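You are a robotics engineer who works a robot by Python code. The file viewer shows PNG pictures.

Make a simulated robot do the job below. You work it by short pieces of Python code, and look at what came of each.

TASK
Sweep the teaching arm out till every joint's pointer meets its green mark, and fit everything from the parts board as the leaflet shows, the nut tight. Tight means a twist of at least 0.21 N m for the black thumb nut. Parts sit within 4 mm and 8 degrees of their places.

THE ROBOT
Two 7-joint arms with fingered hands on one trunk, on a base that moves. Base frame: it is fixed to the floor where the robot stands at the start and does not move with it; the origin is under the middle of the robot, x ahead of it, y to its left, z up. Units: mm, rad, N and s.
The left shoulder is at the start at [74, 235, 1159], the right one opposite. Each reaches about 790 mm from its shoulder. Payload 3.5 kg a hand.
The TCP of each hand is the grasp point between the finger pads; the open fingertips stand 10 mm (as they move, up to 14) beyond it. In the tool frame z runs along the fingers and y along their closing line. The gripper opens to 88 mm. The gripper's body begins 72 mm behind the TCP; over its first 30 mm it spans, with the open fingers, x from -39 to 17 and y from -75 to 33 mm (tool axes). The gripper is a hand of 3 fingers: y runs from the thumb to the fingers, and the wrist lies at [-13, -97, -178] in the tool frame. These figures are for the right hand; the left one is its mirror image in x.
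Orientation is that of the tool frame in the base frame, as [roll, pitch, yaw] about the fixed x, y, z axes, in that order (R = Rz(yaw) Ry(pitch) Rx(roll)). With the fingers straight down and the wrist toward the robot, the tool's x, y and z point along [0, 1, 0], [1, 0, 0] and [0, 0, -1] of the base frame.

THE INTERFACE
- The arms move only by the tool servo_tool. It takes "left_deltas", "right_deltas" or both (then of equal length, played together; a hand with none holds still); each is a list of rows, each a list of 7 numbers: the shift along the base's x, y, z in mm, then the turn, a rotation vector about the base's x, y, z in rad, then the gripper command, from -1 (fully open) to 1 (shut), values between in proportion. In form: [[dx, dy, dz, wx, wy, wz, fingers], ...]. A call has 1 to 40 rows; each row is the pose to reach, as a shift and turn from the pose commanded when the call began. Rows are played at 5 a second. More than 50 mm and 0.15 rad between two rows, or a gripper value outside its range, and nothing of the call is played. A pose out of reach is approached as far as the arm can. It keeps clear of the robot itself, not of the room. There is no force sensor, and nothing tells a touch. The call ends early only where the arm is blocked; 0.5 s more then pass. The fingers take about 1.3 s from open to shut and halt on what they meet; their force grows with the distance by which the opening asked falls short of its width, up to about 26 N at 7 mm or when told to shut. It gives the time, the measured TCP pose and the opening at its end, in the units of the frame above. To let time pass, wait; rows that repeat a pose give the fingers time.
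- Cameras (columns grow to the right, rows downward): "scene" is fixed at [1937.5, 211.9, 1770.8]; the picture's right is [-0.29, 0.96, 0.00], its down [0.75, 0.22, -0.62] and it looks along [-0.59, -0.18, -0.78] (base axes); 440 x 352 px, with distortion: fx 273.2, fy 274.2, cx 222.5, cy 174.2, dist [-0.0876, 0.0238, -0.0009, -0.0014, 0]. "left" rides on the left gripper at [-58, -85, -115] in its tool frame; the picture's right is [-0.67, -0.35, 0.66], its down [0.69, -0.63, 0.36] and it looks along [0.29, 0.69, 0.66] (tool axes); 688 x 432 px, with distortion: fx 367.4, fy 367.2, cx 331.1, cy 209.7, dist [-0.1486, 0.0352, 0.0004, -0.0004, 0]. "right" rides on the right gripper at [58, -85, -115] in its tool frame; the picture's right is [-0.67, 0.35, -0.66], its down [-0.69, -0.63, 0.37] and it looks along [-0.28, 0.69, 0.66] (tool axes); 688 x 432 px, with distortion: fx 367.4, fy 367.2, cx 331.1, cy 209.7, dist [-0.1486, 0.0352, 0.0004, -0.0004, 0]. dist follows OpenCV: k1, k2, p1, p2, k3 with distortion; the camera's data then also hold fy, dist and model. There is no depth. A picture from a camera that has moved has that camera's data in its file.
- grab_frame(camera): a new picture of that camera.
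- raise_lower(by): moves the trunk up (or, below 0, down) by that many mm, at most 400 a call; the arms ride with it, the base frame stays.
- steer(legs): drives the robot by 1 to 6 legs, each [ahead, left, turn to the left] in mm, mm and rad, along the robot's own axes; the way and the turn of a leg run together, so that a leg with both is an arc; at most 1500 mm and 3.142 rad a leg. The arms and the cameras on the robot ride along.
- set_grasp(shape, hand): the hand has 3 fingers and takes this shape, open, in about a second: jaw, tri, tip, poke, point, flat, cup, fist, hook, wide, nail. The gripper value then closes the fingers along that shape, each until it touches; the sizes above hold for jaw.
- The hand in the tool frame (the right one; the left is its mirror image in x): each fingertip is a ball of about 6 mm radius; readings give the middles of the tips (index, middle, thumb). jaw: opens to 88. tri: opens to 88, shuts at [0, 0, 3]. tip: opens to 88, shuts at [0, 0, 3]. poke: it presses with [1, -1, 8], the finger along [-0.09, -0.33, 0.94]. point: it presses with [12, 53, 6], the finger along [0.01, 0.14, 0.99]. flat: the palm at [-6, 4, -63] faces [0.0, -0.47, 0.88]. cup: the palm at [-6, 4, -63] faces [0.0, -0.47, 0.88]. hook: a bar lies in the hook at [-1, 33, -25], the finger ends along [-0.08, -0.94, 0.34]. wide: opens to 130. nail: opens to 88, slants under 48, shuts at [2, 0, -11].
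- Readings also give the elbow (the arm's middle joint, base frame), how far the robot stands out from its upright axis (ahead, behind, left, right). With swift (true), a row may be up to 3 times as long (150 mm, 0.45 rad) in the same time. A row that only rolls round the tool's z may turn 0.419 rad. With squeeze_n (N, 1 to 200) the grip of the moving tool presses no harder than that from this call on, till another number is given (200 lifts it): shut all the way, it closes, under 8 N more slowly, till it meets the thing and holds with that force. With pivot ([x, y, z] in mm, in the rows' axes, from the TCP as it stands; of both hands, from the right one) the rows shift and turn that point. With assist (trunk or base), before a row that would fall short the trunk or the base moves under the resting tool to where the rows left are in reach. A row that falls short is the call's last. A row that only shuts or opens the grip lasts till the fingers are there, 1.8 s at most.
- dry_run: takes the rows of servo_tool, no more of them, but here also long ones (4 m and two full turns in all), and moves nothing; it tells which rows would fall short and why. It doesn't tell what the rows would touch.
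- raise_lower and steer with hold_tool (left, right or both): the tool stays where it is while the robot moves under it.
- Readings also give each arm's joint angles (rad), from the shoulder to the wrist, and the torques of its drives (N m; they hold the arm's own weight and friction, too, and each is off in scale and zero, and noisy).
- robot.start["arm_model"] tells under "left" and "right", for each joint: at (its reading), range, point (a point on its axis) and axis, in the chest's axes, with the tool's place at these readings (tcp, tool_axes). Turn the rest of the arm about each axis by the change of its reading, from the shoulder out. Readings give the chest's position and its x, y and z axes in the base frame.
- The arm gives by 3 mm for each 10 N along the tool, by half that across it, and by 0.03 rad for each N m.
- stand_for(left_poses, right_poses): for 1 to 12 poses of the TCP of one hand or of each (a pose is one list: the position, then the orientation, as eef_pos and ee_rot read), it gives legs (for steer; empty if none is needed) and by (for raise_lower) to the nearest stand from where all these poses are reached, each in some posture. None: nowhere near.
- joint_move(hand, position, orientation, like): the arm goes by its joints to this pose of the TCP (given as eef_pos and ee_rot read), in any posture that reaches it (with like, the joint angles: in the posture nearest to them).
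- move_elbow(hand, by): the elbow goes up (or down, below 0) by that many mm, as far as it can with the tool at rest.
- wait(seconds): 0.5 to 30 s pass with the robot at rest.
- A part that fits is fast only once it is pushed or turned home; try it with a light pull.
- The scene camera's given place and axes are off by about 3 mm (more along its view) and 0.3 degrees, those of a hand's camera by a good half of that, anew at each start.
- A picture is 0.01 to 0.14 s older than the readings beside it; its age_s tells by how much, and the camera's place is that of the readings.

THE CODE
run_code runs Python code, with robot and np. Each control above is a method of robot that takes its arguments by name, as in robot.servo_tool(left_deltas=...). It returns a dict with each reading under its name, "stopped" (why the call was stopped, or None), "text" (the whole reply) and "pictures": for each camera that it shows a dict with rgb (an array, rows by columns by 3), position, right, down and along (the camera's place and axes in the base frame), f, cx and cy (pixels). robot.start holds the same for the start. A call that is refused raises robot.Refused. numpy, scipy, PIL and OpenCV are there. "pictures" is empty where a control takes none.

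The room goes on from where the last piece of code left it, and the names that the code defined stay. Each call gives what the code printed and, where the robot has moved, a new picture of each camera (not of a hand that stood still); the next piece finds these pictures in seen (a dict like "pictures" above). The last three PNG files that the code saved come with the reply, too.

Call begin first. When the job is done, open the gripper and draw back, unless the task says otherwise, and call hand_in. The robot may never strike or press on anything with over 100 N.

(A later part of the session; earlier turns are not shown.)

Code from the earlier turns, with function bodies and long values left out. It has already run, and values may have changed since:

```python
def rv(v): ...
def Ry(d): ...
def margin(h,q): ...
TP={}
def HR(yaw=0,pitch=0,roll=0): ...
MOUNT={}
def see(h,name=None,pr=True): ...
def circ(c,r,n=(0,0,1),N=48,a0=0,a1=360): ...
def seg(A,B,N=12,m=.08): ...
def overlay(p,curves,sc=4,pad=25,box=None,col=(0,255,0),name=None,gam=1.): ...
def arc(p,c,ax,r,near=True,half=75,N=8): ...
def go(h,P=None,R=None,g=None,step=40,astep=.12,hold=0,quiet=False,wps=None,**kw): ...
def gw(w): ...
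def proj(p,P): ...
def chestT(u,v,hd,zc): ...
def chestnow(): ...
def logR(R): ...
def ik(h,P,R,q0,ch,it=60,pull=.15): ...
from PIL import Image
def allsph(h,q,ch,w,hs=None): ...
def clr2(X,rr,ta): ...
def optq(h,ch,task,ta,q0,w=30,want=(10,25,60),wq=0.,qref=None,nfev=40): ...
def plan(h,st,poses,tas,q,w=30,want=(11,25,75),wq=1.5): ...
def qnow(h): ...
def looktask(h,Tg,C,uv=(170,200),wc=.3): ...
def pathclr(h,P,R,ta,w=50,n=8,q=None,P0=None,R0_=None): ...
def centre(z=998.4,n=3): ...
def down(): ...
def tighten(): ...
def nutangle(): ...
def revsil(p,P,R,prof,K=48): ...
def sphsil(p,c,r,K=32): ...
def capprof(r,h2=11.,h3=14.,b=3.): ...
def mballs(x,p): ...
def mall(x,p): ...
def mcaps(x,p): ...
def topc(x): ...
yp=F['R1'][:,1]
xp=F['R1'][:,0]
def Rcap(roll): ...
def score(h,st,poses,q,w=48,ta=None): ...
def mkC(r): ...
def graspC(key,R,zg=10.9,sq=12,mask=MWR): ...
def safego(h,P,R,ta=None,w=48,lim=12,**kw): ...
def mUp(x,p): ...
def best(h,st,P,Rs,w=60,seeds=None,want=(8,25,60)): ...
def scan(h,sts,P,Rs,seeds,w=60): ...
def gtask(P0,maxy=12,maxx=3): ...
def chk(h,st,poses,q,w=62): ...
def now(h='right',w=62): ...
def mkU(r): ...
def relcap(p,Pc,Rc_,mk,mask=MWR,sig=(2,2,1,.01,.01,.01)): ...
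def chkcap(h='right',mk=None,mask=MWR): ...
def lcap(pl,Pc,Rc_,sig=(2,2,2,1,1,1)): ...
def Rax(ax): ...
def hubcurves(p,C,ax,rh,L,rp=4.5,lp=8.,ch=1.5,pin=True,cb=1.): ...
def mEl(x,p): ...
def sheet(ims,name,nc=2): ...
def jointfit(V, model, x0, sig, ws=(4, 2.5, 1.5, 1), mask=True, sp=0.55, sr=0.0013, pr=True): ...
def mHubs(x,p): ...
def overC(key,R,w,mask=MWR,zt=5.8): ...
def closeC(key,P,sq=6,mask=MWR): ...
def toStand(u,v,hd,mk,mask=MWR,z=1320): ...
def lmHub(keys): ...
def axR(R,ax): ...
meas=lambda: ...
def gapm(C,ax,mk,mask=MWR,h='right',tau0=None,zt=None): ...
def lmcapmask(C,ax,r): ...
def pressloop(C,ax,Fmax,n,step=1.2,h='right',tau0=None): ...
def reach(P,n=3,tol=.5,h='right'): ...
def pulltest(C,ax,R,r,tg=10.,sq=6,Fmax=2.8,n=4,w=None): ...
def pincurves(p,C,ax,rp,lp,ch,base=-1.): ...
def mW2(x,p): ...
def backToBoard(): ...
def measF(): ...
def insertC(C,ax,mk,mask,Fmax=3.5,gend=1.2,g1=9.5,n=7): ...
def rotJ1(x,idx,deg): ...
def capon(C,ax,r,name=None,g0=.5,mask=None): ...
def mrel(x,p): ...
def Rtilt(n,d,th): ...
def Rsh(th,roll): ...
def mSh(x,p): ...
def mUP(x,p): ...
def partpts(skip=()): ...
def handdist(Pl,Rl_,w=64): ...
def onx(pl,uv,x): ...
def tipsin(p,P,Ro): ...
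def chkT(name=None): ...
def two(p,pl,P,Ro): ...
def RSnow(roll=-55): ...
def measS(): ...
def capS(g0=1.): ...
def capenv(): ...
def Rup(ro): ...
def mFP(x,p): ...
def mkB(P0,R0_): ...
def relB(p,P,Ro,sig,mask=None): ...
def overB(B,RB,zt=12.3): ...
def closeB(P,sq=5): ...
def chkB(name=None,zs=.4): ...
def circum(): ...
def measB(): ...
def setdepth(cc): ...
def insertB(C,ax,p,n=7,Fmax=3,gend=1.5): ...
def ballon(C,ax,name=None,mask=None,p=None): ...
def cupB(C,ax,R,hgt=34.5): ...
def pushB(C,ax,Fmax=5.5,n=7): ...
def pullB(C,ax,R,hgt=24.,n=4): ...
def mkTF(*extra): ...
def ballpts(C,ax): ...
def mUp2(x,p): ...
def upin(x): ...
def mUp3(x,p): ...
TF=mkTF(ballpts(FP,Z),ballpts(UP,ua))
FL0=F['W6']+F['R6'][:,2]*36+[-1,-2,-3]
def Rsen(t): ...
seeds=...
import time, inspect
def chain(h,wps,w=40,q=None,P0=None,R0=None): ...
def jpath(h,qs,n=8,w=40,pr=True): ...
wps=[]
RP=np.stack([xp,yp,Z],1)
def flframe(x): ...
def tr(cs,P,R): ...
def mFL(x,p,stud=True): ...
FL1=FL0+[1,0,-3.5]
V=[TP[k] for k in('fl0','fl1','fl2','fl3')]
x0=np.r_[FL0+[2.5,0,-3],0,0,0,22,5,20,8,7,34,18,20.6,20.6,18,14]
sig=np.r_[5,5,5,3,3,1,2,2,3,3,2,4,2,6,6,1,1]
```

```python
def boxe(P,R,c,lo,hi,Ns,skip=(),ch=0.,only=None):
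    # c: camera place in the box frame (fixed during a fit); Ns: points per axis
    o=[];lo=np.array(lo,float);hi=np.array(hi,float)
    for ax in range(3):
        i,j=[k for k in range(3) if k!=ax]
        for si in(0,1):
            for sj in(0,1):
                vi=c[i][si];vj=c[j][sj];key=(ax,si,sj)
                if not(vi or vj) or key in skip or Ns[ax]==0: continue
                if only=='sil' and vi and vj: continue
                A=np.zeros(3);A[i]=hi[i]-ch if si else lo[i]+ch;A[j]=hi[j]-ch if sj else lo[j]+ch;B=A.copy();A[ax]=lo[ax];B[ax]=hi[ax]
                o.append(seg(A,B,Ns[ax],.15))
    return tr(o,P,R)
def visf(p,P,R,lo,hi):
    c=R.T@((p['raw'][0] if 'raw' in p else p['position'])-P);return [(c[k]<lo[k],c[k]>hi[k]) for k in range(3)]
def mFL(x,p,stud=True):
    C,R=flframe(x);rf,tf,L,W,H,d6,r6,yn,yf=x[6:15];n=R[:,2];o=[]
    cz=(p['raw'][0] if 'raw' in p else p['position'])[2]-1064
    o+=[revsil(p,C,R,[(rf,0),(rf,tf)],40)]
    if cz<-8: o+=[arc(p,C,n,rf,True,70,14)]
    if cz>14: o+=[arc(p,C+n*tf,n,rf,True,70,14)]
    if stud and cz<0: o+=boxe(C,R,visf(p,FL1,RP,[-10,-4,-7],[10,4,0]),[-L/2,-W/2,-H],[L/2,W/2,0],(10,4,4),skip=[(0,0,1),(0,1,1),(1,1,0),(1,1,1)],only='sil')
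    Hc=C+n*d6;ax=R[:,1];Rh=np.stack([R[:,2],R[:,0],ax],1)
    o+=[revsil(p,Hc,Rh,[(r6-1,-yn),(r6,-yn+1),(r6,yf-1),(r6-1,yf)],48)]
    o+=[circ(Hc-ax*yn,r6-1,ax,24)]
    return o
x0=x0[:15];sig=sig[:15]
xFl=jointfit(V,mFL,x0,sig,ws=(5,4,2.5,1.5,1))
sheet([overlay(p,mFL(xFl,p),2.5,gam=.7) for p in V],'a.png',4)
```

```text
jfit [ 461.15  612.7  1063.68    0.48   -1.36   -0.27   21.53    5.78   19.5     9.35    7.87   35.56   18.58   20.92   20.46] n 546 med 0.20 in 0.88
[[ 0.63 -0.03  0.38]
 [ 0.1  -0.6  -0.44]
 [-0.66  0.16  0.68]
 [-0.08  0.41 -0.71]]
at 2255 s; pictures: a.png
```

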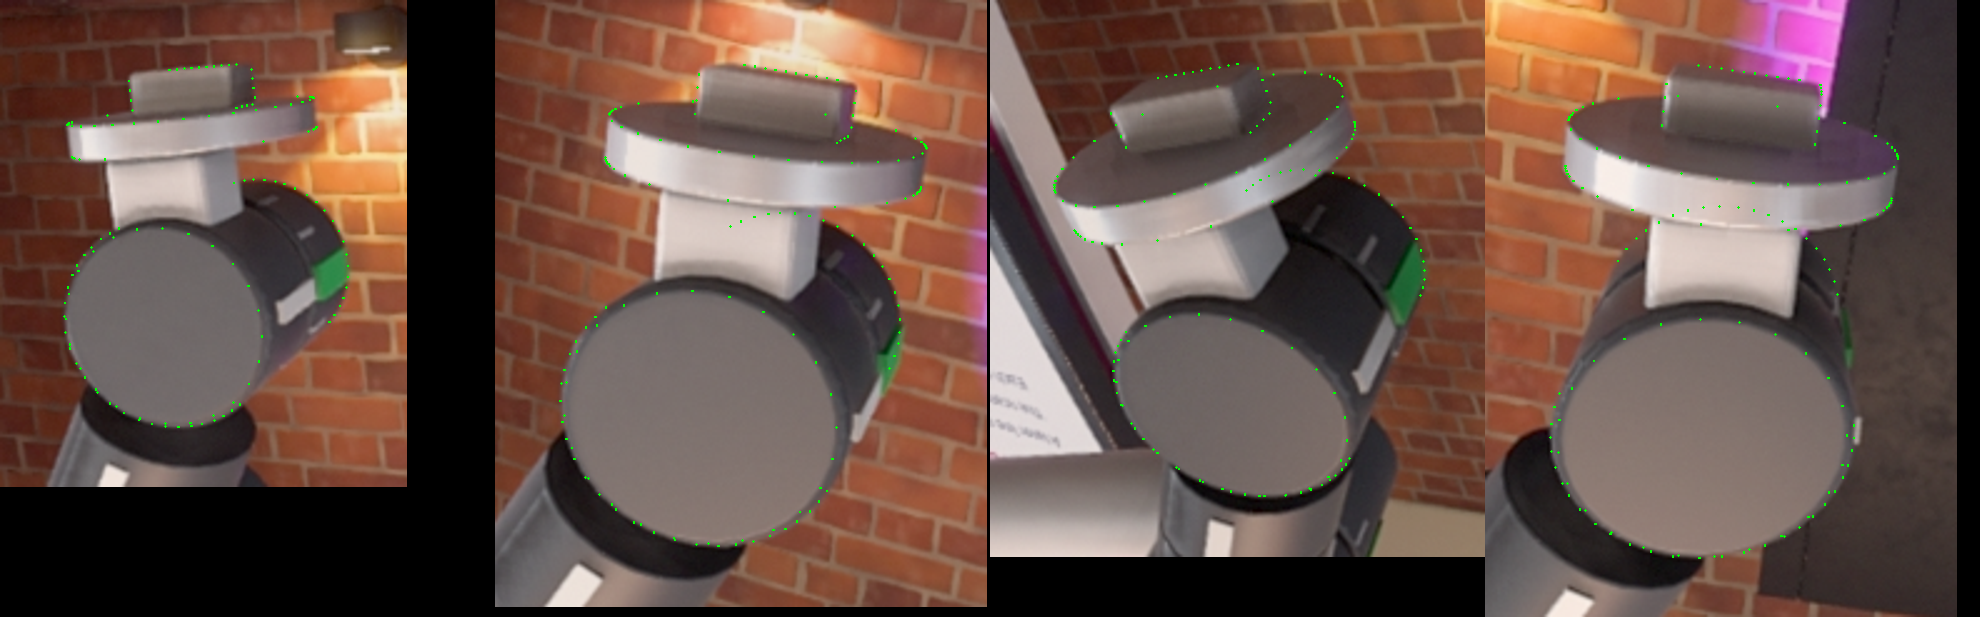

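```python
FLC=xFl[:3].copy()
ims=[]
for k in ['c0','c1','c2','c3','c4','c5','c6','bl0']:
    p=TP[k];uv=proj(p,np.array([66.4,154.1,915.]));print(k,np.round(uv),p['position'].round(),p['h'])
    if 20<uv[0]<668 and 20<uv[1]<412 and (np.array([66.4,154.1,915.])-p['position'])@p['along']>0:
        ims.append(Image.fromarray((255*(p['rgb']/255.)**.7).astype(np.uint8)).crop((int(uv[0]-70),int(uv[1]-70),int(uv[0]+70),int(uv[1]+70))).resize((490,490),Image.BICUBIC))
sheet(ims,'a.png',3)
for k in ['lf1','lf2']:
    print(k,TP[k]['position'].round())
Image.fromarray(TP['lf2']['rgb']).resize((1376,864),Image.BICUBIC).save('b.png')
```

```text
c0 [ 67. 284.] [ 133.   49. 1435.] right
c1 [200.  91.] [ 135.   44. 1131.] right
c2 [293. 174.] [ 136.  -56. 1012.] right
c3 [178. 125.] [ 280.   57. 1044.] right
c4 [130. 149.] [ 173.   29. 1166.] right
c5 [207. 182.] [  74.   63. 1041.] right
c6 [644. 400.] [  82.  146. 1081.] left
bl0 [240.  39.] [ 183.  -19. 1061.] right
lf1 [ 543.   64. 1230.]
lf2 [ 481.   65. 1078.]
at 2255 s; pictures: a.png, b.png
```

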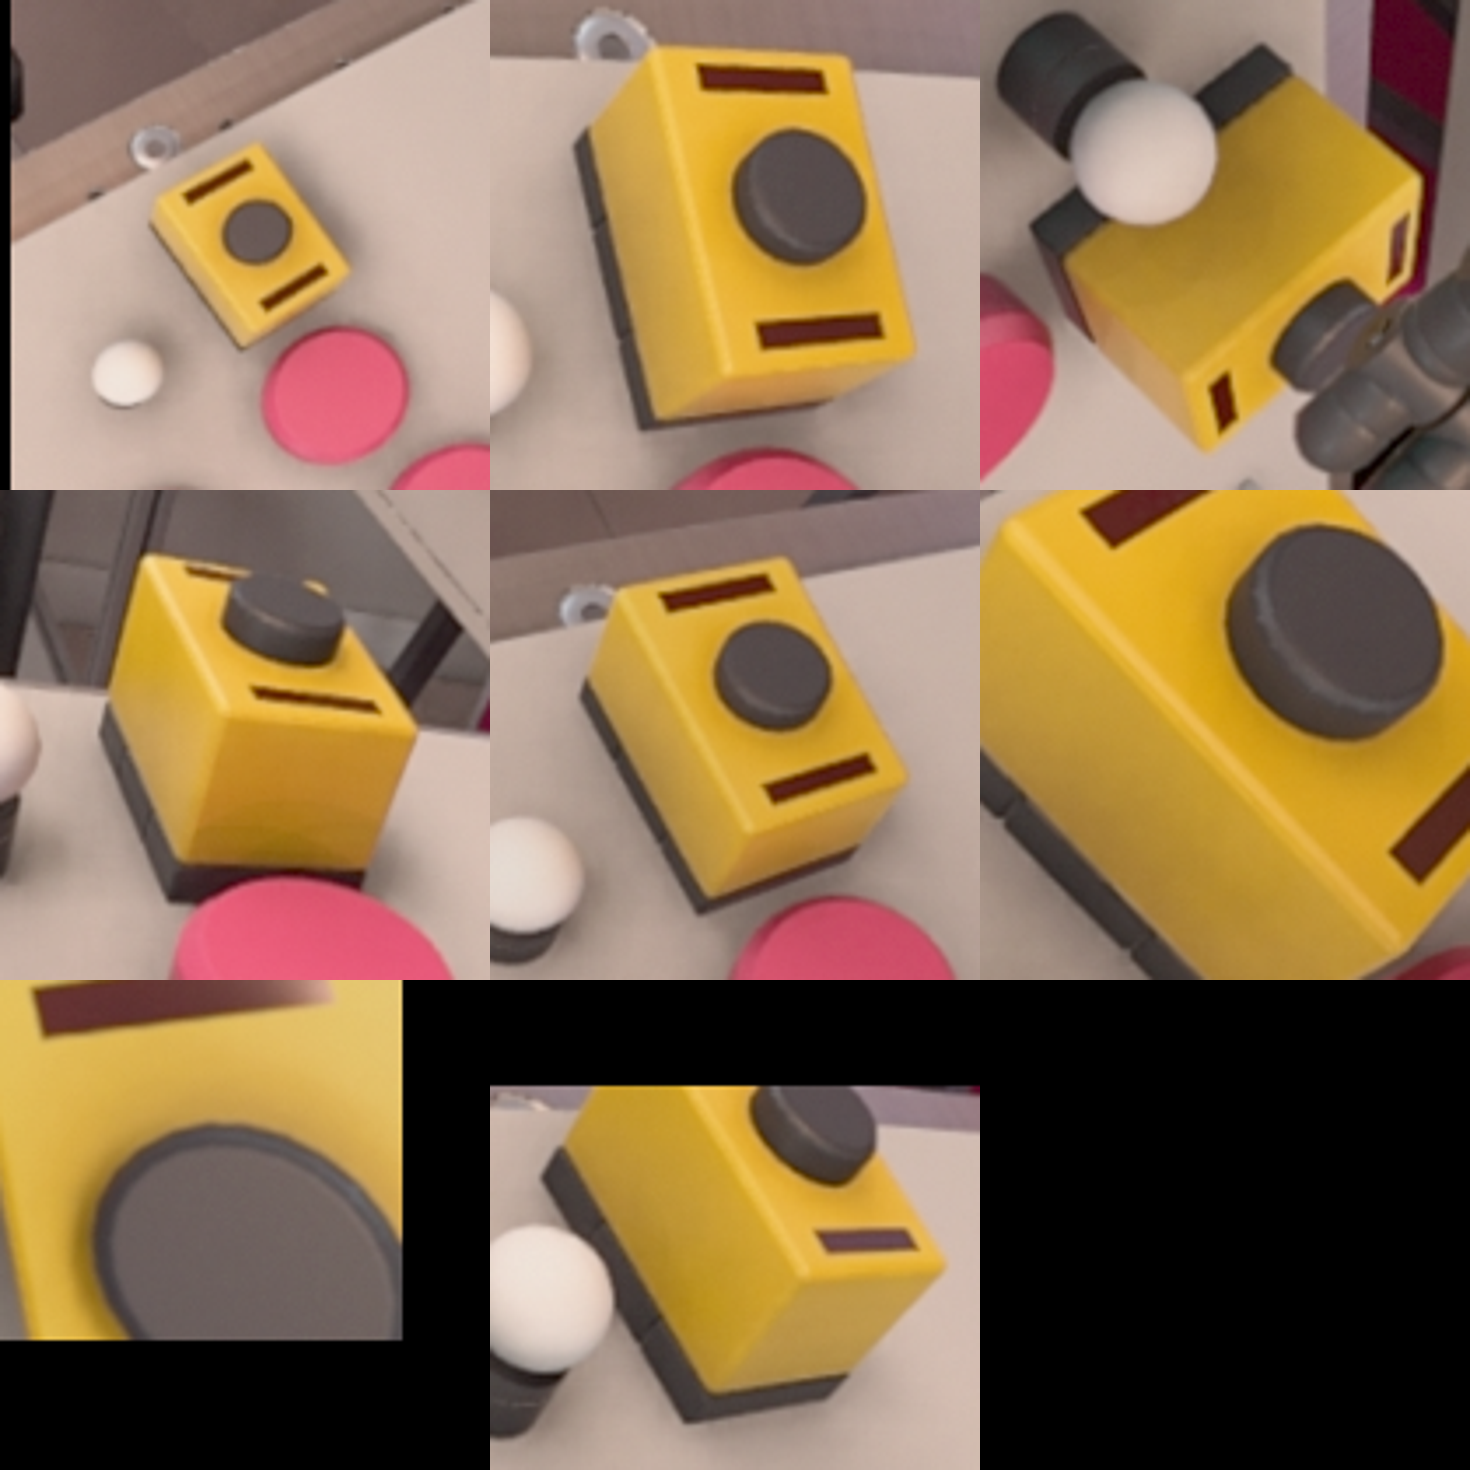

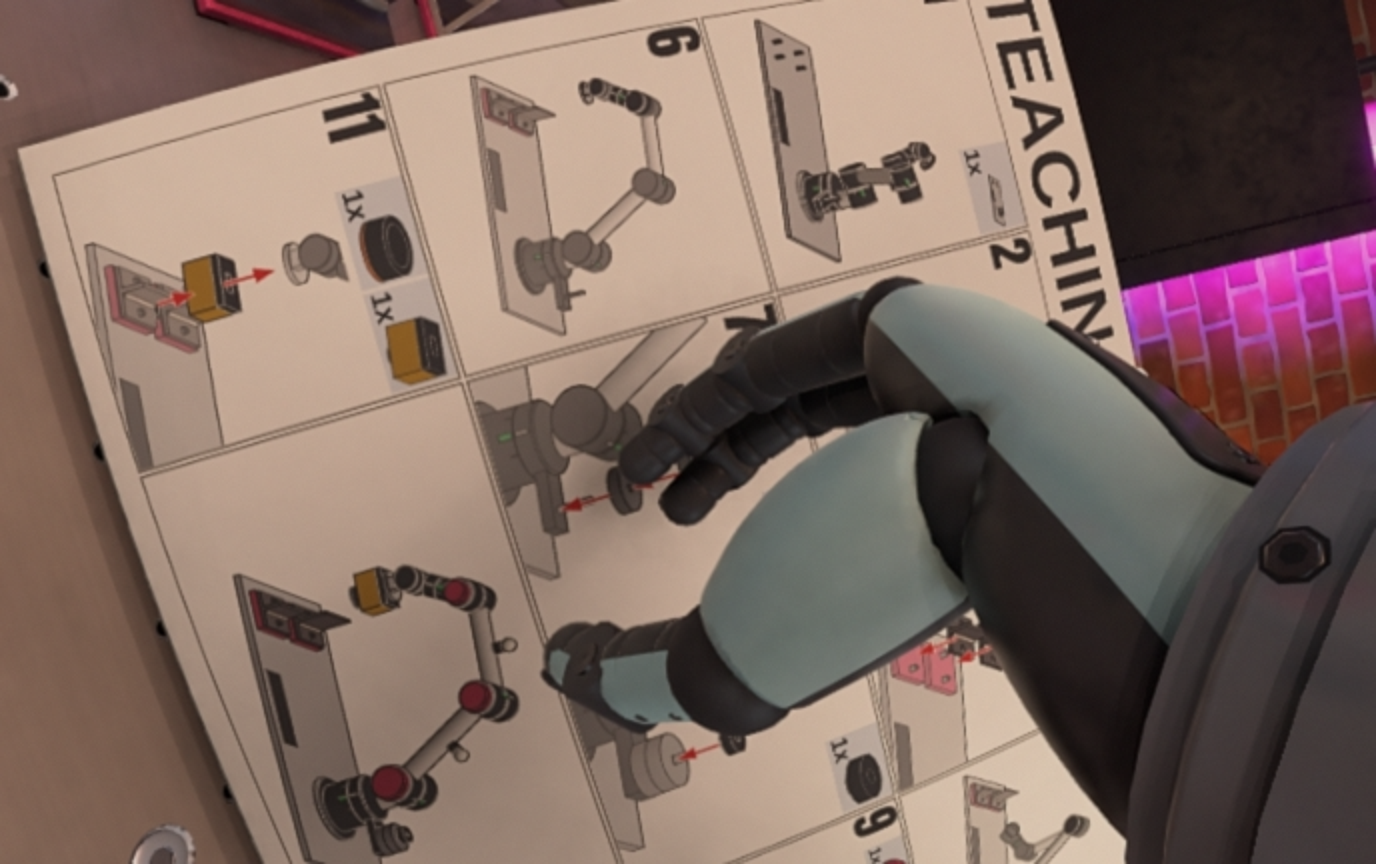

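```python
p=TP['lf2']
a=Image.fromarray((255*(p['rgb']/255.)**.8).astype(np.uint8))
i1=a.crop((30,70,240,220)).resize((1260,900),Image.LANCZOS).rotate(75,expand=True,resample=Image.BICUBIC)
i1.save('a.png')
i2=a.crop((110,265,260,345)).resize((1200,640),Image.LANCZOS).rotate(75,expand=True,resample=Image.BICUBIC);i2.save('b.png')
```

```text
at 2255 s; pictures: a.png, b.png
```

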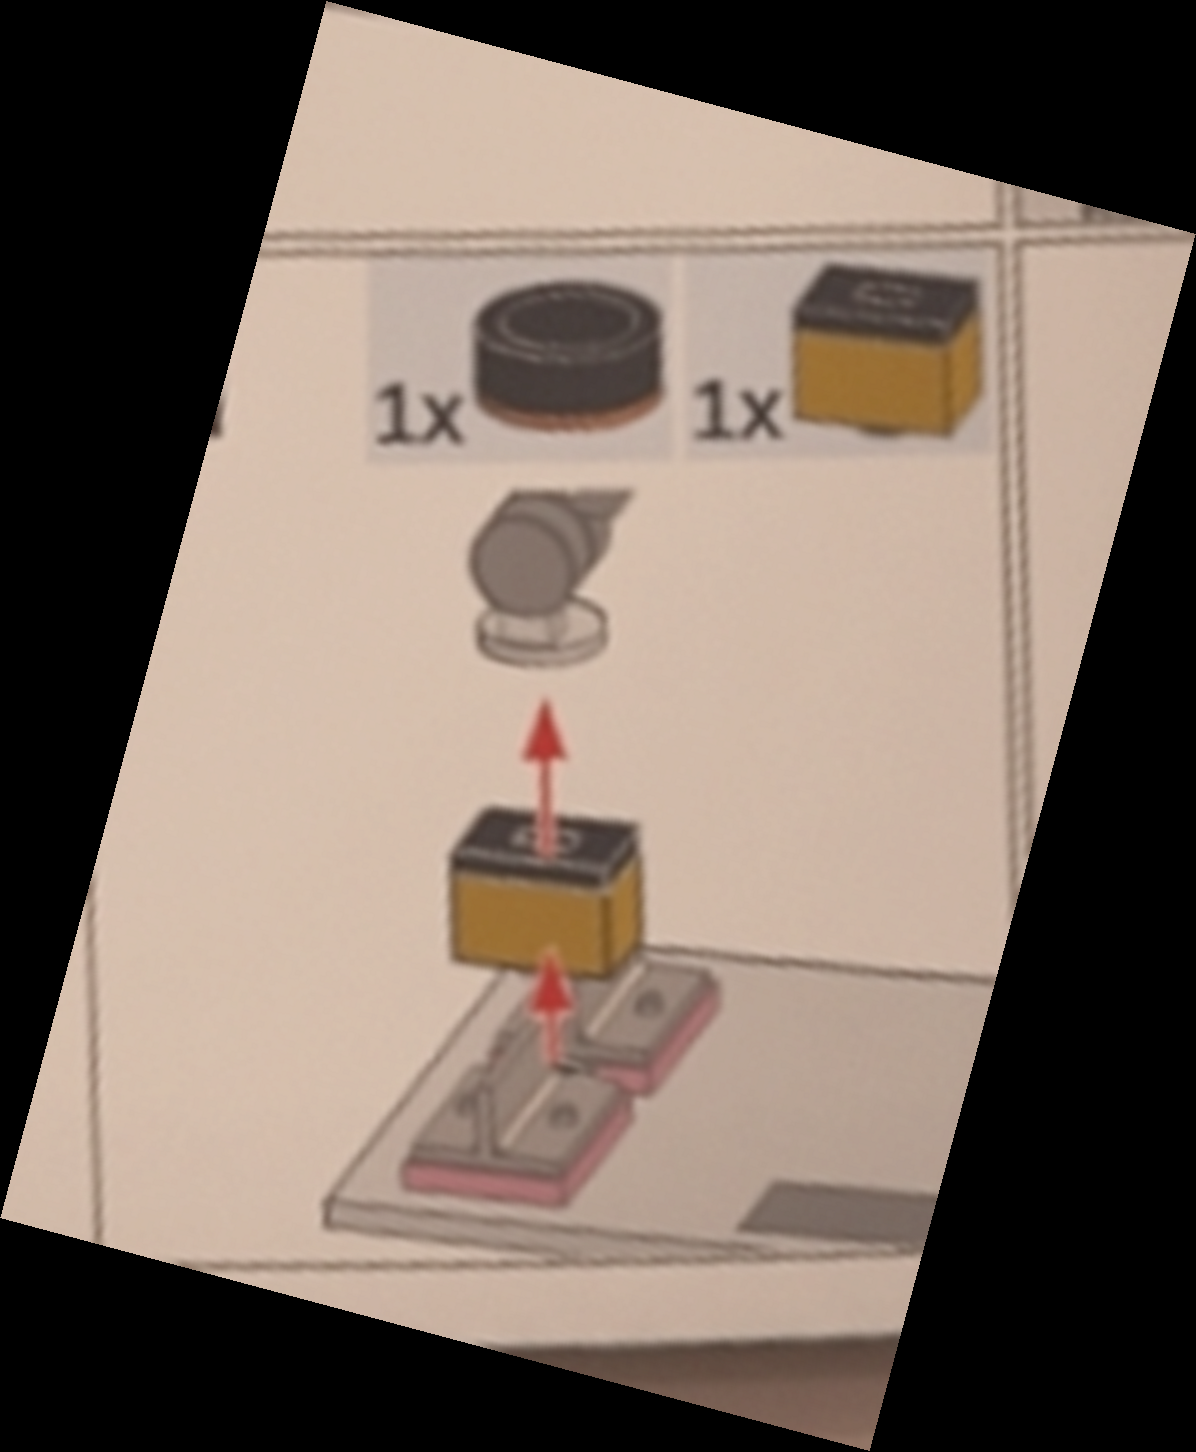

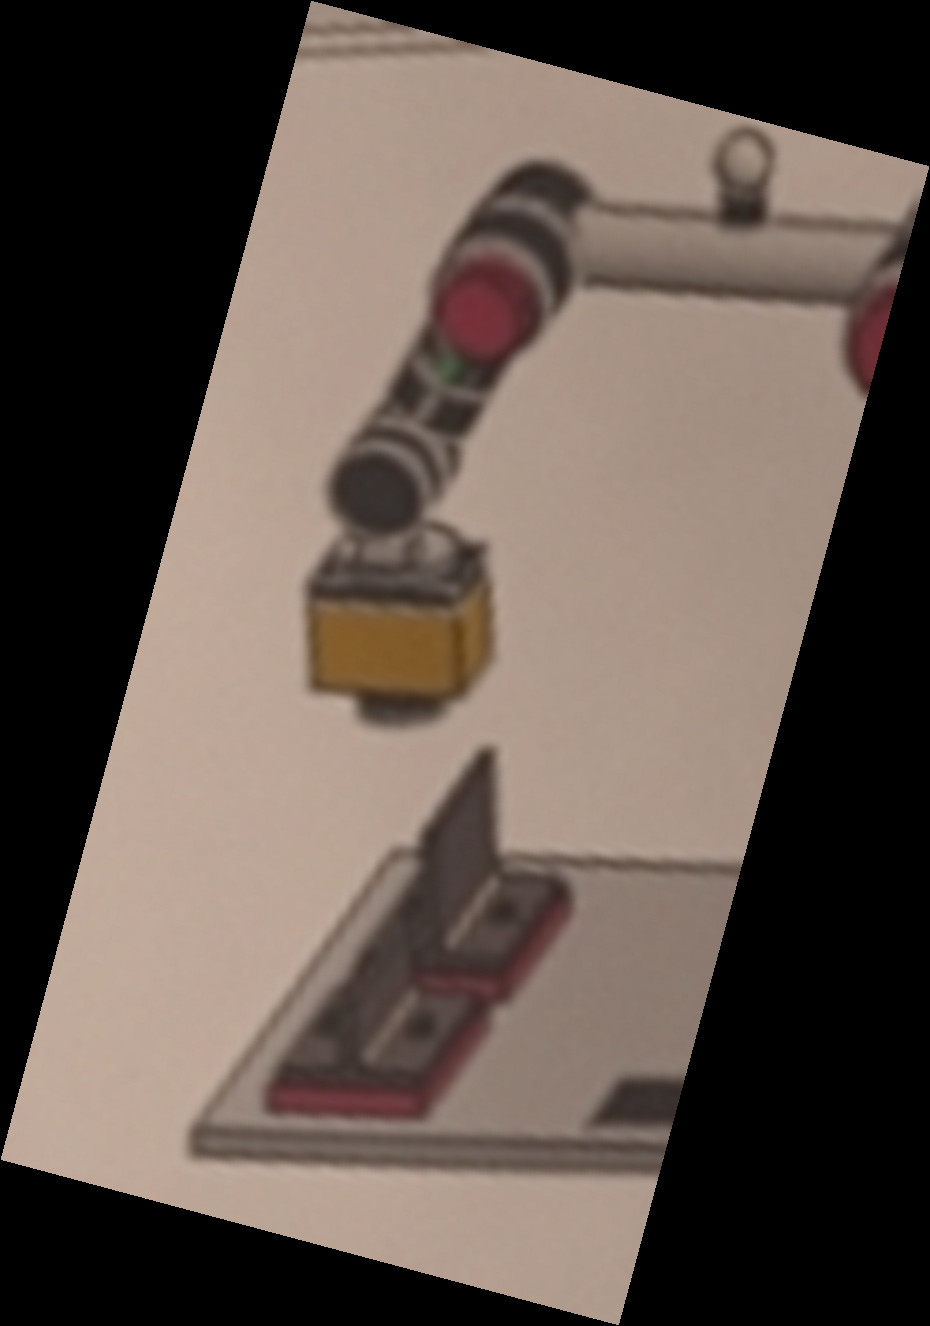

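```python
RS=Rsen(28)
PS=FLC+[0,0,-22]   # TCP when seated
qS,e=ik('right',PS-RS[:,2]*0+[0,0,-25],RS,np.array([0.15,1.68,-1.95,1.03,1.66,-0.79,-2.35]),chestnow());print(qS,e)
Pb=np.array([330,560,1130.])
qb,e=ik('right',Pb,wps[4][1],qnow('right'),chestnow(),pull=0);print(qb,e)
qc,e=ik('right',np.array([370,560,1090.]),RS,qS,chestnow(),pull=0);print(qc,e)
JP2=jpath('right',[qb,qc],10)
```

```text
[-0.42  1.73 -1.18  1.09  1.52 -0.96 -2.28] 0.001137729335320647
[ 0.72  2.13 -1.94  1.69  0.92 -1.4   0.91] 1.671852037907069e-08
[-0.37  2.09 -1.13  1.54  1.63 -1.16 -2.12] 2.391250878443035e-10
[ 339.  561. 1139.] z [0.76 0.58 0.28] env 92 118 arm 94 153 m 0.44
[ 346.  562. 1145.] z [0.68 0.64 0.36] env 86 120 arm 84 142 m 0.44
[ 351.  564. 1149.] z [0.58 0.71 0.39] env 90 121 arm 76 133 m 0.45
[ 353.  566. 1150.] z [0.48 0.79 0.37] env 102 122 arm 70 126 m 0.45
[ 355.  569. 1147.] z [0.39 0.87 0.31] env 120 123 arm 64 120 m 0.46
[ 357.  570. 1141.] z [0.31 0.93 0.2 ] env 133 123 arm 60 117 m 0.46
[ 359.  571. 1132.] z [0.25 0.97 0.05] env 131 123 arm 56 114 m 0.46
[ 362.  569. 1120.] z [ 0.22  0.97 -0.12] env 129 122 arm 52 112 m 0.47
[ 365.  566. 1106.] z [ 0.2   0.93 -0.29] env 127 121 arm 50 110 m 0.47
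[ 370.  560. 1090.] z [ 0.21  0.86 -0.47] env 125 119 arm 50 108 m 0.48
at 2255 s; pictures: none, as the robot has not moved
```

```python
safego('right',wps[5][0],wps[5][1],w=40,lim=20,step=25);now('right',40)
safego('right',Pb,wps[4][1],w=40,lim=30);now('right',40)
for i in [1,3,5,7,9]:
    P,R,q=JP2[i];safego('right',P,R,w=40,lim=35);now('right',40)
p=see('right','fl4')
```

```text
path [ 0.   43.86 40.24 30.82 76.67  0.39]
r t 2255.9 [ 351.56  611.65 1091.3 ] err [-1.88  2.38  1.3 ] [ 0.1  0.2 -0.1] w 37.1 q [ 0.53  1.81 -2.03  1.33  0.88 -1.31  0.92]
  clear: hand-env 84 arm-env 92 fing-arm 71 rest-arm 130 [ 0.53  1.81 -2.03  1.33  0.88 -1.31  0.92] zc 1277.8
path [  0.    91.98  98.59  70.21 131.45   0.44]
r t 2257.0 [ 328.45  561.8  1129.9 ] err [-1.55  1.8  -0.1 ] [ 0.1 -0.1  0. ] w 37.1 q [ 0.65  2.11 -1.89  1.68  0.93 -1.39  0.92]
  clear: hand-env 113 arm-env 121 fing-arm 110 rest-arm 168 [ 0.65  2.11 -1.89  1.68  0.93 -1.39  0.92] zc 1277.1
path [  0.    85.52 118.49  84.06 142.35   0.44]
r t 2258.4 [ 343.91  562.99 1143.8 ] err [-2.21  1.04 -1.41] [-0.1 -0.   0.1] w 37.1 q [ 0.59  2.12 -1.84  1.65  1.06 -1.36  0.29]
  clear: hand-env 89 arm-env 121 fing-arm 88 rest-arm 146 [ 0.59  2.12 -1.84  1.65  1.06 -1.36  0.29] zc 1277.1
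path [  0.    85.69 119.    69.67 125.97   0.44]
r t 2259.7 [ 352.46  567.26 1148.7 ] err [-1.    0.97 -1.2 ] [-0.2  0.   0.3] w 37.1 q [ 0.53  2.12 -1.81  1.63  1.18 -1.34 -0.33]
  clear: hand-env 104 arm-env 121 fing-arm 73 rest-arm 129 [ 0.53  2.12 -1.81  1.63  1.18 -1.34 -0.33] zc 1276.9
path [  0.   106.12 118.79  59.8  116.62   0.44]
r t 2261.2 [ 355.77  570.42 1141.4 ] err [-1.51  0.17  0.3 ] [-0.1  0.2 -0. ] w 37.1 q [ 0.49  2.11 -1.78  1.59  1.3  -1.33 -0.94]
  clear: hand-env 136 arm-env 121 fing-arm 63 rest-arm 119 [ 0.49  2.11 -1.78  1.59  1.3  -1.33 -0.94] zc 1276.9
path [  0.   129.18 116.94  52.2  111.91   0.45]
r t 2262.5 [ 359.97  571.45 1119.9 ] err [-1.99  2.    0.2 ] [-0.4  0.3  0. ] w 37.1 q [ 0.46  2.09 -1.77  1.56  1.43 -1.31 -1.55]
  clear: hand-env 134 arm-env 121 fing-arm 55 rest-arm 113 [ 0.46  2.09 -1.77  1.56  1.43 -1.31 -1.55] zc 1276.9
path [  0.   124.57 113.29  50.23 108.25   0.47]
r t 2264.0 [ 369.58  561.17 1090.5 ] err [-0.42  1.17  0.5 ] [-0.2 -0.1 -0.4] w 37.1 q [ 0.43  2.07 -1.78  1.54  1.55 -1.31 -2.12]
  clear: hand-env 127 arm-env 115 fing-arm 52 rest-arm 109 [ 0.43  2.07 -1.78  1.54  1.55 -1.31 -2.12] zc 1276.9
loc n 7 0 tcp [ 370.06  560.19 1090.21] d [-0.18 -1.04 -1.21] [-0.06  0.04 -0.03]
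at 2264 s; pictures: scene, right
```

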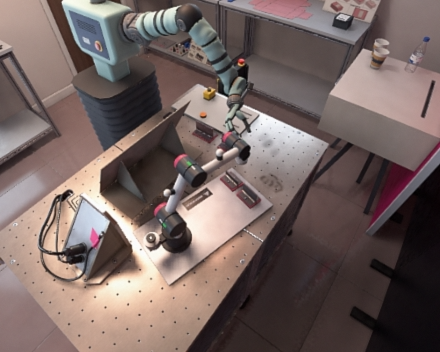

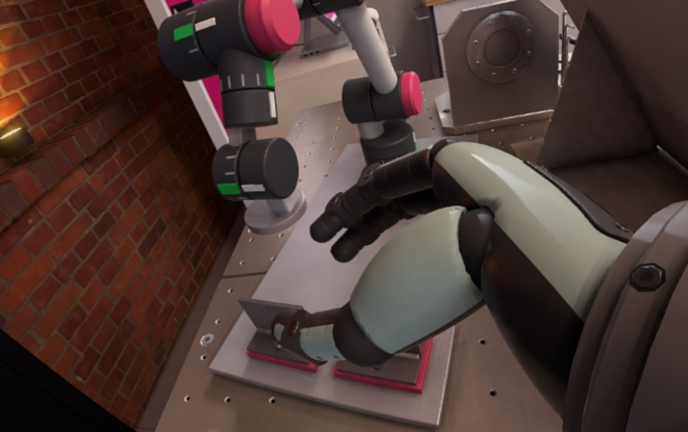

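```python
go('right',g=gw(56),hold=1,quiet=True)
for nm,P in [('fl5',PS-yp*60-xp*20+[0,0,-10]),('fl6',PS+[0,0,-30]),('fl7',PS+[0,0,-10])]:
    safego('right',P,RS,w=56,lim=8,step=20);now('right',56);p=see('right',nm)
sheet([overlay(TP[k],mFL(xFl,TP[k]),3,gam=.7) for k in('fl4','fl5','fl6','fl7')],'a.png',4)
```

```text
path [ 0.   83.11 62.75 33.95 85.53  0.5 ]
r t 2266.3 [ 427.49  561.04 1032.5 ] err [-0.05  1.92  0.82] [ 0.1 -0.  -0.3] w 54.0 q [ 0.3   1.91 -1.9   1.45  1.44 -1.06 -2.02]
  clear: hand-env 81 arm-env 65 fing-arm 44 rest-arm 86 [ 0.3   1.91 -1.9   1.45  1.44 -1.06 -2.02] zc 1276.9
loc n 1 0 tcp [ 427.36  560.4  1032.54] d [-1.05 -1.23 -0.34] [-0.03  0.04 -0.03]
path [ 0.   54.66 53.61 30.19 33.83  0.6 ]
r t 2268.2 [ 459.37  613.42 1010.7 ] err [-1.78  0.72 -0.98] [ 0.1 -0.  -0.3] w 54.0 q [ 0.24  1.7  -2.05  1.06  1.65 -0.79 -2.29]
  clear: hand-env 51 arm-env 57 fing-arm 33 rest-arm 35 [ 0.24  1.7  -2.05  1.06  1.65 -0.79 -2.29] zc 1276.9
loc n 6 0 tcp [ 460.71  612.8  1010.74] d [-0.01 -1.03 -0.37] [-0.05  0.05 -0.18]
path [ 0.   56.6  55.51 17.83 26.41  0.51]
r t 2269.0 [ 460.67  613.37 1032.8 ] err [-0.48  0.67  1.12] [ 0.1 -0.  -0.3] w 54.0 q [ 0.26  1.76 -2.04  1.11  1.62 -0.81 -2.3 ]
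  clear: hand-env 69 arm-env 62 fing-arm 20 rest-arm 26 [ 0.26  1.76 -2.04  1.11  1.62 -0.81 -2.3 ] zc 1276.9
loc n 3 0 tcp [ 461.64  613.59 1032.36] d [-0.62 -0.24 -1.27] [-0.06  0.05  0.05]
at 2269 s; pictures: scene, right
```

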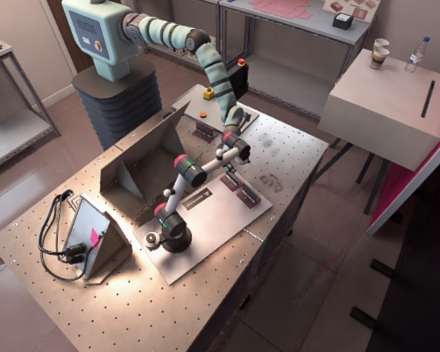

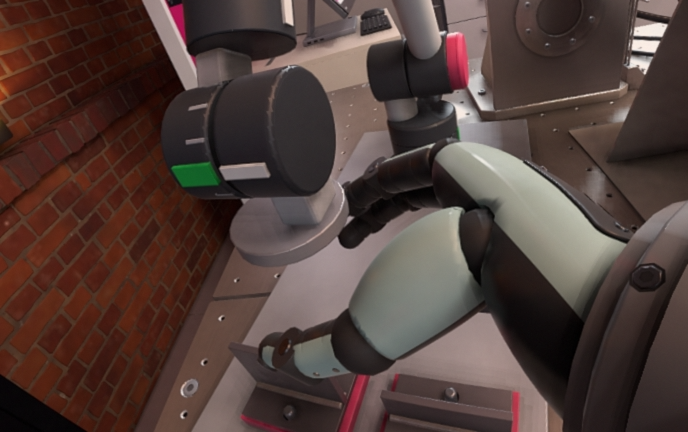

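```python
V=[TP['fl%d'%i] for i in range(8)]
xFl=jointfit(V,mFL,xFl,sig,ws=(4,2.5,1.5,1))
sheet([overlay(TP[k],mFL(xFl,TP[k]),2.2,gam=.7) for k in('fl4','fl5','fl6','fl7')],'a.png',4)
```

```text
jfit [ 461.03  614.15 1063.67    0.61   -1.41   -0.15   21.82    5.91   19.69    9.51    7.96   35.97   18.8    21.04   20.68] n 997 med 0.22 in 0.83
[[-0.86 -0.19  0.14]
 [-0.81 -0.51 -0.75]
 [-1.93  0.56  0.14]
 [-0.55  0.41 -1.11]
 [ 0.59 -0.17  0.29]
 [ 0.24  0.2   0.01]
 [ 0.87  0.32  0.15]
 [-0.21 -0.61  0.17]]
at 2269 s; pictures: none, as the robot has not moved
```

```python
def ovl(p,cs,C,r=110,sc=2.2,gam=.7):
    u,v=proj(p,np.array(C,float));return overlay(p,cs,sc,box=(int(u-r),int(v-r),int(u+r),int(v+r)),gam=gam)
ims=[ovl(TP[k],mFL(xFl,TP[k]),FLC+[0,0,20]) for k in('fl4','fl5','fl6','fl7')];print([i.size for i in ims])
sheet(ims,'b.png',2)
```

```text
[(484, 484), (484, 484), (484, 484), (484, 484)]
at 2269 s; pictures: b.png
```

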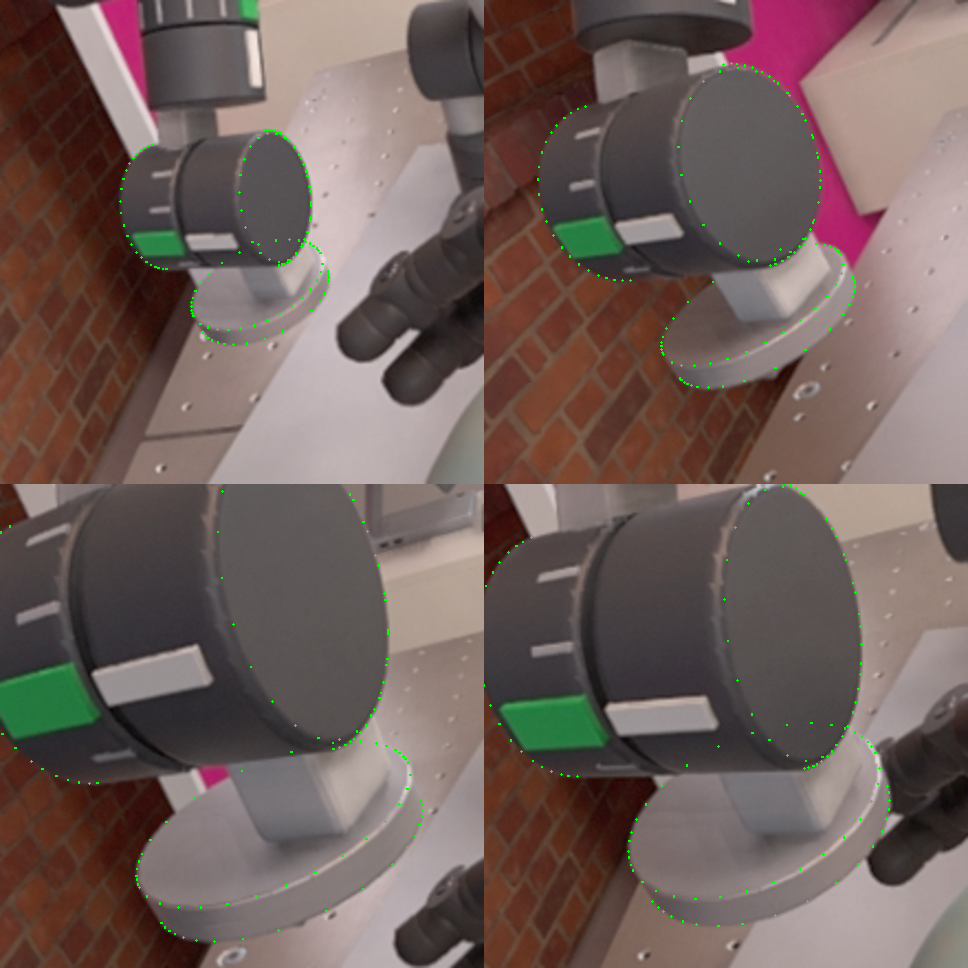

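```python
FLC=xFl[:3].copy()
safego('right',PS+[0,0,-22]-yp*10,RS,w=56,lim=8,step=15)
safego('right',PS-yp*60-xp*20+[0,0,-15],RS,w=56,lim=8,step=20)
safego('right',[350,540,1100],RS,w=56,lim=20);now('right',56)
qpark=np.array([1.65,1.5,-1.16,2.1,1.96,-1.81,1.81])
JP3=jpath('right',[qnow('right'),qpark],12,w=56)
```

```text
path [ 0.   65.09 56.09 19.49 27.93  0.52]
r t 2269.7 [ 458.07  602.9  1017.9 ] err [-0.72 -0.08 -1.78] [ 0.1 -0.1 -0.4] w 54.0 q [ 0.26  1.75 -2.04  1.15  1.57 -0.83 -2.22]
path [ 0.   67.84 57.5  36.12 44.52  0.52]
r t 2270.7 [ 427.28  561.6  1028.6 ] err [-0.26  2.48  1.92] [ 0.  -0.1 -0.3] w 54.0 q [ 0.37  1.89 -1.98  1.44  1.44 -1.05 -2.01]
path [ 0.   86.56 69.01 41.23 90.64  0.43]
r t 2271.8 [ 348.84  539.53 1097.8 ] err [-1.16 -0.47 -2.2 ] [-0.1  0.  -0.3] w 54.0 q [ 0.52  2.12 -1.76  1.64  1.57 -1.45 -2.05]
  clear: hand-env 125 arm-env 127 fing-arm 77 rest-arm 139 [ 0.52  2.12 -1.76  1.64  1.57 -1.45 -2.05] zc 1276.9
[ 285.  522. 1069.] z [ 0.16  0.91 -0.39] env 98 152 arm 143 195 m 0.50
[ 224.  496. 1051.] z [ 0.16  0.93 -0.33] env 74 174 arm 215 263 m 0.55
[ 165.  465. 1042.] z [ 0.19  0.94 -0.29] env 97 192 arm 290 335 m 0.60
[ 108.  427. 1041.] z [ 0.25  0.92 -0.29] env 103 201 arm 365 358 m 0.66
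[  55.  384. 1047.] z [ 0.32  0.88 -0.34] env 110 205 arm 422 365 m 0.68
[   6.  337. 1060.] z [ 0.37  0.82 -0.43] env 126 214 arm 480 375 m 0.64
[ -38.  287. 1081.] z [ 0.4   0.74 -0.55] env 164 226 arm 537 388 m 0.60
[ -75.  233. 1107.] z [ 0.39  0.63 -0.68] env 213 238 arm 595 403 m 0.57
[-106.  178. 1140.] z [ 0.33  0.49 -0.8 ] env 265 253 arm 653 419 m 0.53
[-128.  123. 1178.] z [ 0.25  0.34 -0.91] env 303 269 arm 710 438 m 0.49
[-142.   68. 1219.] z [ 0.13  0.18 -0.98] env 341 283 arm 764 457 m 0.45
[-146.   15. 1263.] z [ 0.  0. -1.] env 382 298 arm 814 477 m 0.41
at 2272 s; pictures: scene, right
```

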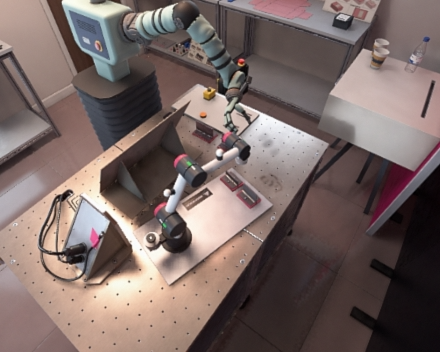

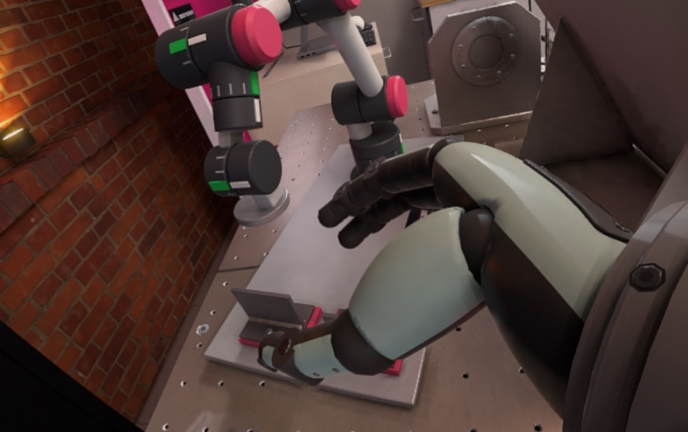

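```python
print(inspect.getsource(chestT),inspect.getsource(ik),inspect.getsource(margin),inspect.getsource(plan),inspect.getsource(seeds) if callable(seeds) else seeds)
def lean(yaw,a): # a>0: the hand leans toward its camera side
    return HR(yaw)@Ry(-a)
R_=lean(180,30);print(R_, -R_[:,2])
```

```text
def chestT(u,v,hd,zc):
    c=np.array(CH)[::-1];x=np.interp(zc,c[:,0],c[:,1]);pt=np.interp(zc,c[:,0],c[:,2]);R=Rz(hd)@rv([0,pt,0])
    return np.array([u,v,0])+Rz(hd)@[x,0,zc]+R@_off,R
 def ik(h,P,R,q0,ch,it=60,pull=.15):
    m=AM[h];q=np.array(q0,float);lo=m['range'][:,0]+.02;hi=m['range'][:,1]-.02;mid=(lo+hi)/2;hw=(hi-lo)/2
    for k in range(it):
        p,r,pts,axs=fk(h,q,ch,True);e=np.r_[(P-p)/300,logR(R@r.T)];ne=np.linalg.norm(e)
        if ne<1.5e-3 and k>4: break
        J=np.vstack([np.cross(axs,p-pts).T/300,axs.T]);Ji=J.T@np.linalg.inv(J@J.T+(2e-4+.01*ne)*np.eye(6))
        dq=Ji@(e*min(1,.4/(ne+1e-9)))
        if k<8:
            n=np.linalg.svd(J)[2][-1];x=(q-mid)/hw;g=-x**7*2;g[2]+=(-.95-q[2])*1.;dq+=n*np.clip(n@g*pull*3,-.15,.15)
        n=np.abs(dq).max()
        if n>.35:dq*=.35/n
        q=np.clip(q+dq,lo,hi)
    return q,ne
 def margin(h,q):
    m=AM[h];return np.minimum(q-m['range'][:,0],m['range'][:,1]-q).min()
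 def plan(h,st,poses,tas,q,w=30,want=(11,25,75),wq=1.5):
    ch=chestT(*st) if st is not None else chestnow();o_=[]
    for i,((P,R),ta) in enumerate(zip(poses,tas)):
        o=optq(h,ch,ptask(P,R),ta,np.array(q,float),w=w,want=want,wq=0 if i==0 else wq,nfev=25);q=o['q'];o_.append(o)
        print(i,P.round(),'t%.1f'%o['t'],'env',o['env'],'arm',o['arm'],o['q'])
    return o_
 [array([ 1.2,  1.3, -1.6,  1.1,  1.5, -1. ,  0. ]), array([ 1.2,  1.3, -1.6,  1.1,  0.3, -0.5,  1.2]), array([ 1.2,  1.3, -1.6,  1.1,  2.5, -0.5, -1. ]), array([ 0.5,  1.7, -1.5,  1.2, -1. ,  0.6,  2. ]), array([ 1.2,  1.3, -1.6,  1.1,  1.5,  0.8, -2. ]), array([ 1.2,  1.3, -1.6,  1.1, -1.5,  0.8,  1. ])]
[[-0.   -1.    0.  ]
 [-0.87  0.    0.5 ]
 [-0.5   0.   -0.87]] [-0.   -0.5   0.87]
at 2272 s; pictures: none, as the robot has not moved
```

```python
def ikc(h,poses,q,ch,w=60):
    out=[];R0=P0=None
    for P,R in poses:
        P=np.array(P,float)
        if R0 is not None:
            wv=logR(R@R0.T)
            for t in(.25,.5,.75): q,e=ik(h,P0+(P-P0)*t,rv(wv*t)@R0,q,ch)
        q,e=ik(h,P,R,q,ch);_,_,X,rr=allsph(h,q,ch,w);d1,d2=clr2(X,rr,TF)
        out.append((round(e*300,1),round(margin(h,q),2),round(d1[18:25].min()),round(d1[25:].min()),q));P0,R0=P,R
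    return out
SP0=np.array([66.4,154.1,915]);SP1=np.array([110,255,914.])
for st in [None,(130,-335,90,1230),(130,-335,90,1150),(30,-335,90,1200)]:
    ch=chestnow() if st is None else chestT(*st);print('stand',st)
    for yaw in (0,180):
      for sg in (1,):
        best=None
        for s in seeds+[qpark]:
            o=ikc('right',[(SP0+[0,0,60],lean(yaw,0)),(SP0,lean(yaw,45)),(SP1,lean(yaw,-45)),(SP1,lean(yaw,28))],s,ch)
            sc_=min(x[1] for x in o)-max(x[0] for x in o)*.1
            if best is None or sc_>best[0]: best=(sc_,o)
        print(' yaw',yaw)
        for x in best[1]: print('    ',x)
```

```text
stand None
 yaw 0
     (np.float64(0.0), np.float64(0.49), 130, 185, array([ 0.63,  1.58, -1.05,  2.02, -2.04,  2.03, -0.1 ]))
     (np.float64(0.0), np.float64(0.86), 49, 112, array([ 0.44,  1.44, -1.05,  1.46, -1.59,  2.01, -1.05]))
     (np.float64(0.0), np.float64(0.23), 41, 85, array([ 0.84,  1.4 , -1.68,  1.94, -2.63,  2.14,  0.42]))
     (np.float64(0.0), np.float64(0.96), 64, 131, array([ 0.33,  1.6 , -1.03,  1.46, -1.71,  1.91, -1.  ]))
 yaw 180
     (np.float64(0.0), np.float64(0.04), 130, 191, array([ 0.41,  2.1 , -1.43,  2.47,  2.68,  0.54, -1.23]))
     (np.float64(0.0), np.float64(0.08), 38, 98, array([ 0.11,  1.39, -1.17,  2.44,  2.15,  2.05, -2.67]))
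     (np.float64(0.0), np.float64(0.88), 42, 52, array([-0.26,  1.69, -0.99,  1.42,  0.17,  1.18,  1.2 ]))
     (np.float64(0.0), np.float64(0.21), 64, 106, array([-0.27,  1.89, -0.98,  2.3 ,  2.4 ,  1.1 , -1.63]))
stand (130, -335, 90, 1230)
 yaw 0
     (np.float64(0.2), np.float64(0.16), 130, 212, array([ 1.8 , -0.24, -1.96,  0.46, -2.07,  2.24, -1.41]))
     (np.float64(121.5), np.float64(0.18), 86, 165, array([ 1.78, -0.22, -2.39,  0.47, -1.35,  2.32, -1.95]))
     (np.float64(0.0), np.float64(0.24), 41, 85, array([ 1.57, -0.16, -2.  ,  0.67, -2.6 ,  1.79, -0.49]))
     (np.float64(143.0), np.float64(0.13), 96, 192, array([ 1.79, -0.17, -2.43,  0.4 , -1.25,  2.04, -1.77]))
 yaw 180
     (np.float64(0.0), np.float64(0.86), 130, 188, array([ 1.35,  0.47, -1.22,  1.32,  2.01, -1.12, -0.29]))
     (np.float64(0.0), np.float64(0.77), 38, 98, array([ 0.78,  0.37, -0.99,  1.73,  0.62, -1.01, -0.2 ]))
     (np.float64(116.6), np.float64(0.37), 61, 79, array([ 1.22,  0.02,  0.17,  0.4 ,  1.56, -2.19, -0.18]))
     (np.float64(0.0), np.float64(0.78), 64, 106, array([ 1.04,  0.38, -0.91,  1.2 ,  1.39, -0.95, -0.69]))
stand (130, -335, 90, 1150)
 yaw 0
     (np.float64(0.0), np.float64(0.38), 130, 212, array([ 2.1 , -0.02, -1.88,  0.84, -2.01,  2.32, -1.31]))
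     (np.float64(162.7), np.float64(0.02), 69, 135, array([ 1.94, -0.24, -2.48,  0.39, -1.93,  2.84, -2.68]))
     (np.float64(187.6), np.float64(0.02), -30, 29, array([ 1.55, -0.38, -1.72,  0.05, -2.56,  1.41, -1.17]))
     (np.float64(90.0), np.float64(0.07), 78, 164, array([ 1.86, -0.19, -2.49,  0.16, -1.6 ,  2.48, -2.18]))
 yaw 180
     (np.float64(0.4), np.float64(0.89), 130, 143, array([ 1.41,  0.51, -0.96,  1.5 ,  1.98, -1.41, -0.  ]))
     (np.float64(0.0), np.float64(0.55), 38, 60, array([ 1.02,  0.48, -1.  ,  1.96,  0.79, -1.26,  0.05]))
     (np.float64(87.4), np.float64(0.37), 41, 55, array([ 1.41,  0.01,  0.51,  0.4 ,  1.45, -2.41,  0.  ]))
     (np.float64(0.0), np.float64(0.93), 64, 86, array([ 1.2 ,  0.53, -0.9 ,  1.46,  1.43, -1.12, -0.4 ]))
stand (30, -335, 90, 1200)
 yaw 0
     (np.float64(0.1), np.float64(0.69), 130, 212, array([ 1.88,  0.28, -1.81,  1.24, -2.15,  2.17, -1.1 ]))
     (np.float64(55.3), np.float64(0.02), 65, 145, array([ 1.62, -0.24, -2.55,  0.07, -1.93,  2.84, -2.81]))
     (np.float64(0.0), np.float64(0.26), 41, 85, array([ 1.75,  0.25, -2.06,  1.31, -2.6 ,  1.79, -0.24]))
     (np.float64(74.4), np.float64(0.04), 81, 164, array([ 1.67, -0.1 , -2.53,  0.15, -1.57,  2.32, -2.18]))
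 yaw 180
     (np.float64(0.1), np.float64(0.86), 130, 184, array([ 1.21,  0.73, -0.99,  1.57, -1.85,  1.34,  2.14]))
     (np.float64(10.3), np.float64(0.02), 39, 94, array([ 0.69,  0.66, -0.84,  2.  , -2.84,  1.03,  2.27]))
     (np.float64(97.0), np.float64(0.37), 98, 103, array([ 1.48,  0.38, -1.54,  0.4 , -1.11,  1.95,  1.43]))
     (np.float64(0.0), np.float64(0.89), 64, 106, array([ 1.1 ,  0.75, -1.04,  1.45, -1.97,  0.86,  1.95]))
at 2272 s; pictures: none, as the robot has not moved
```

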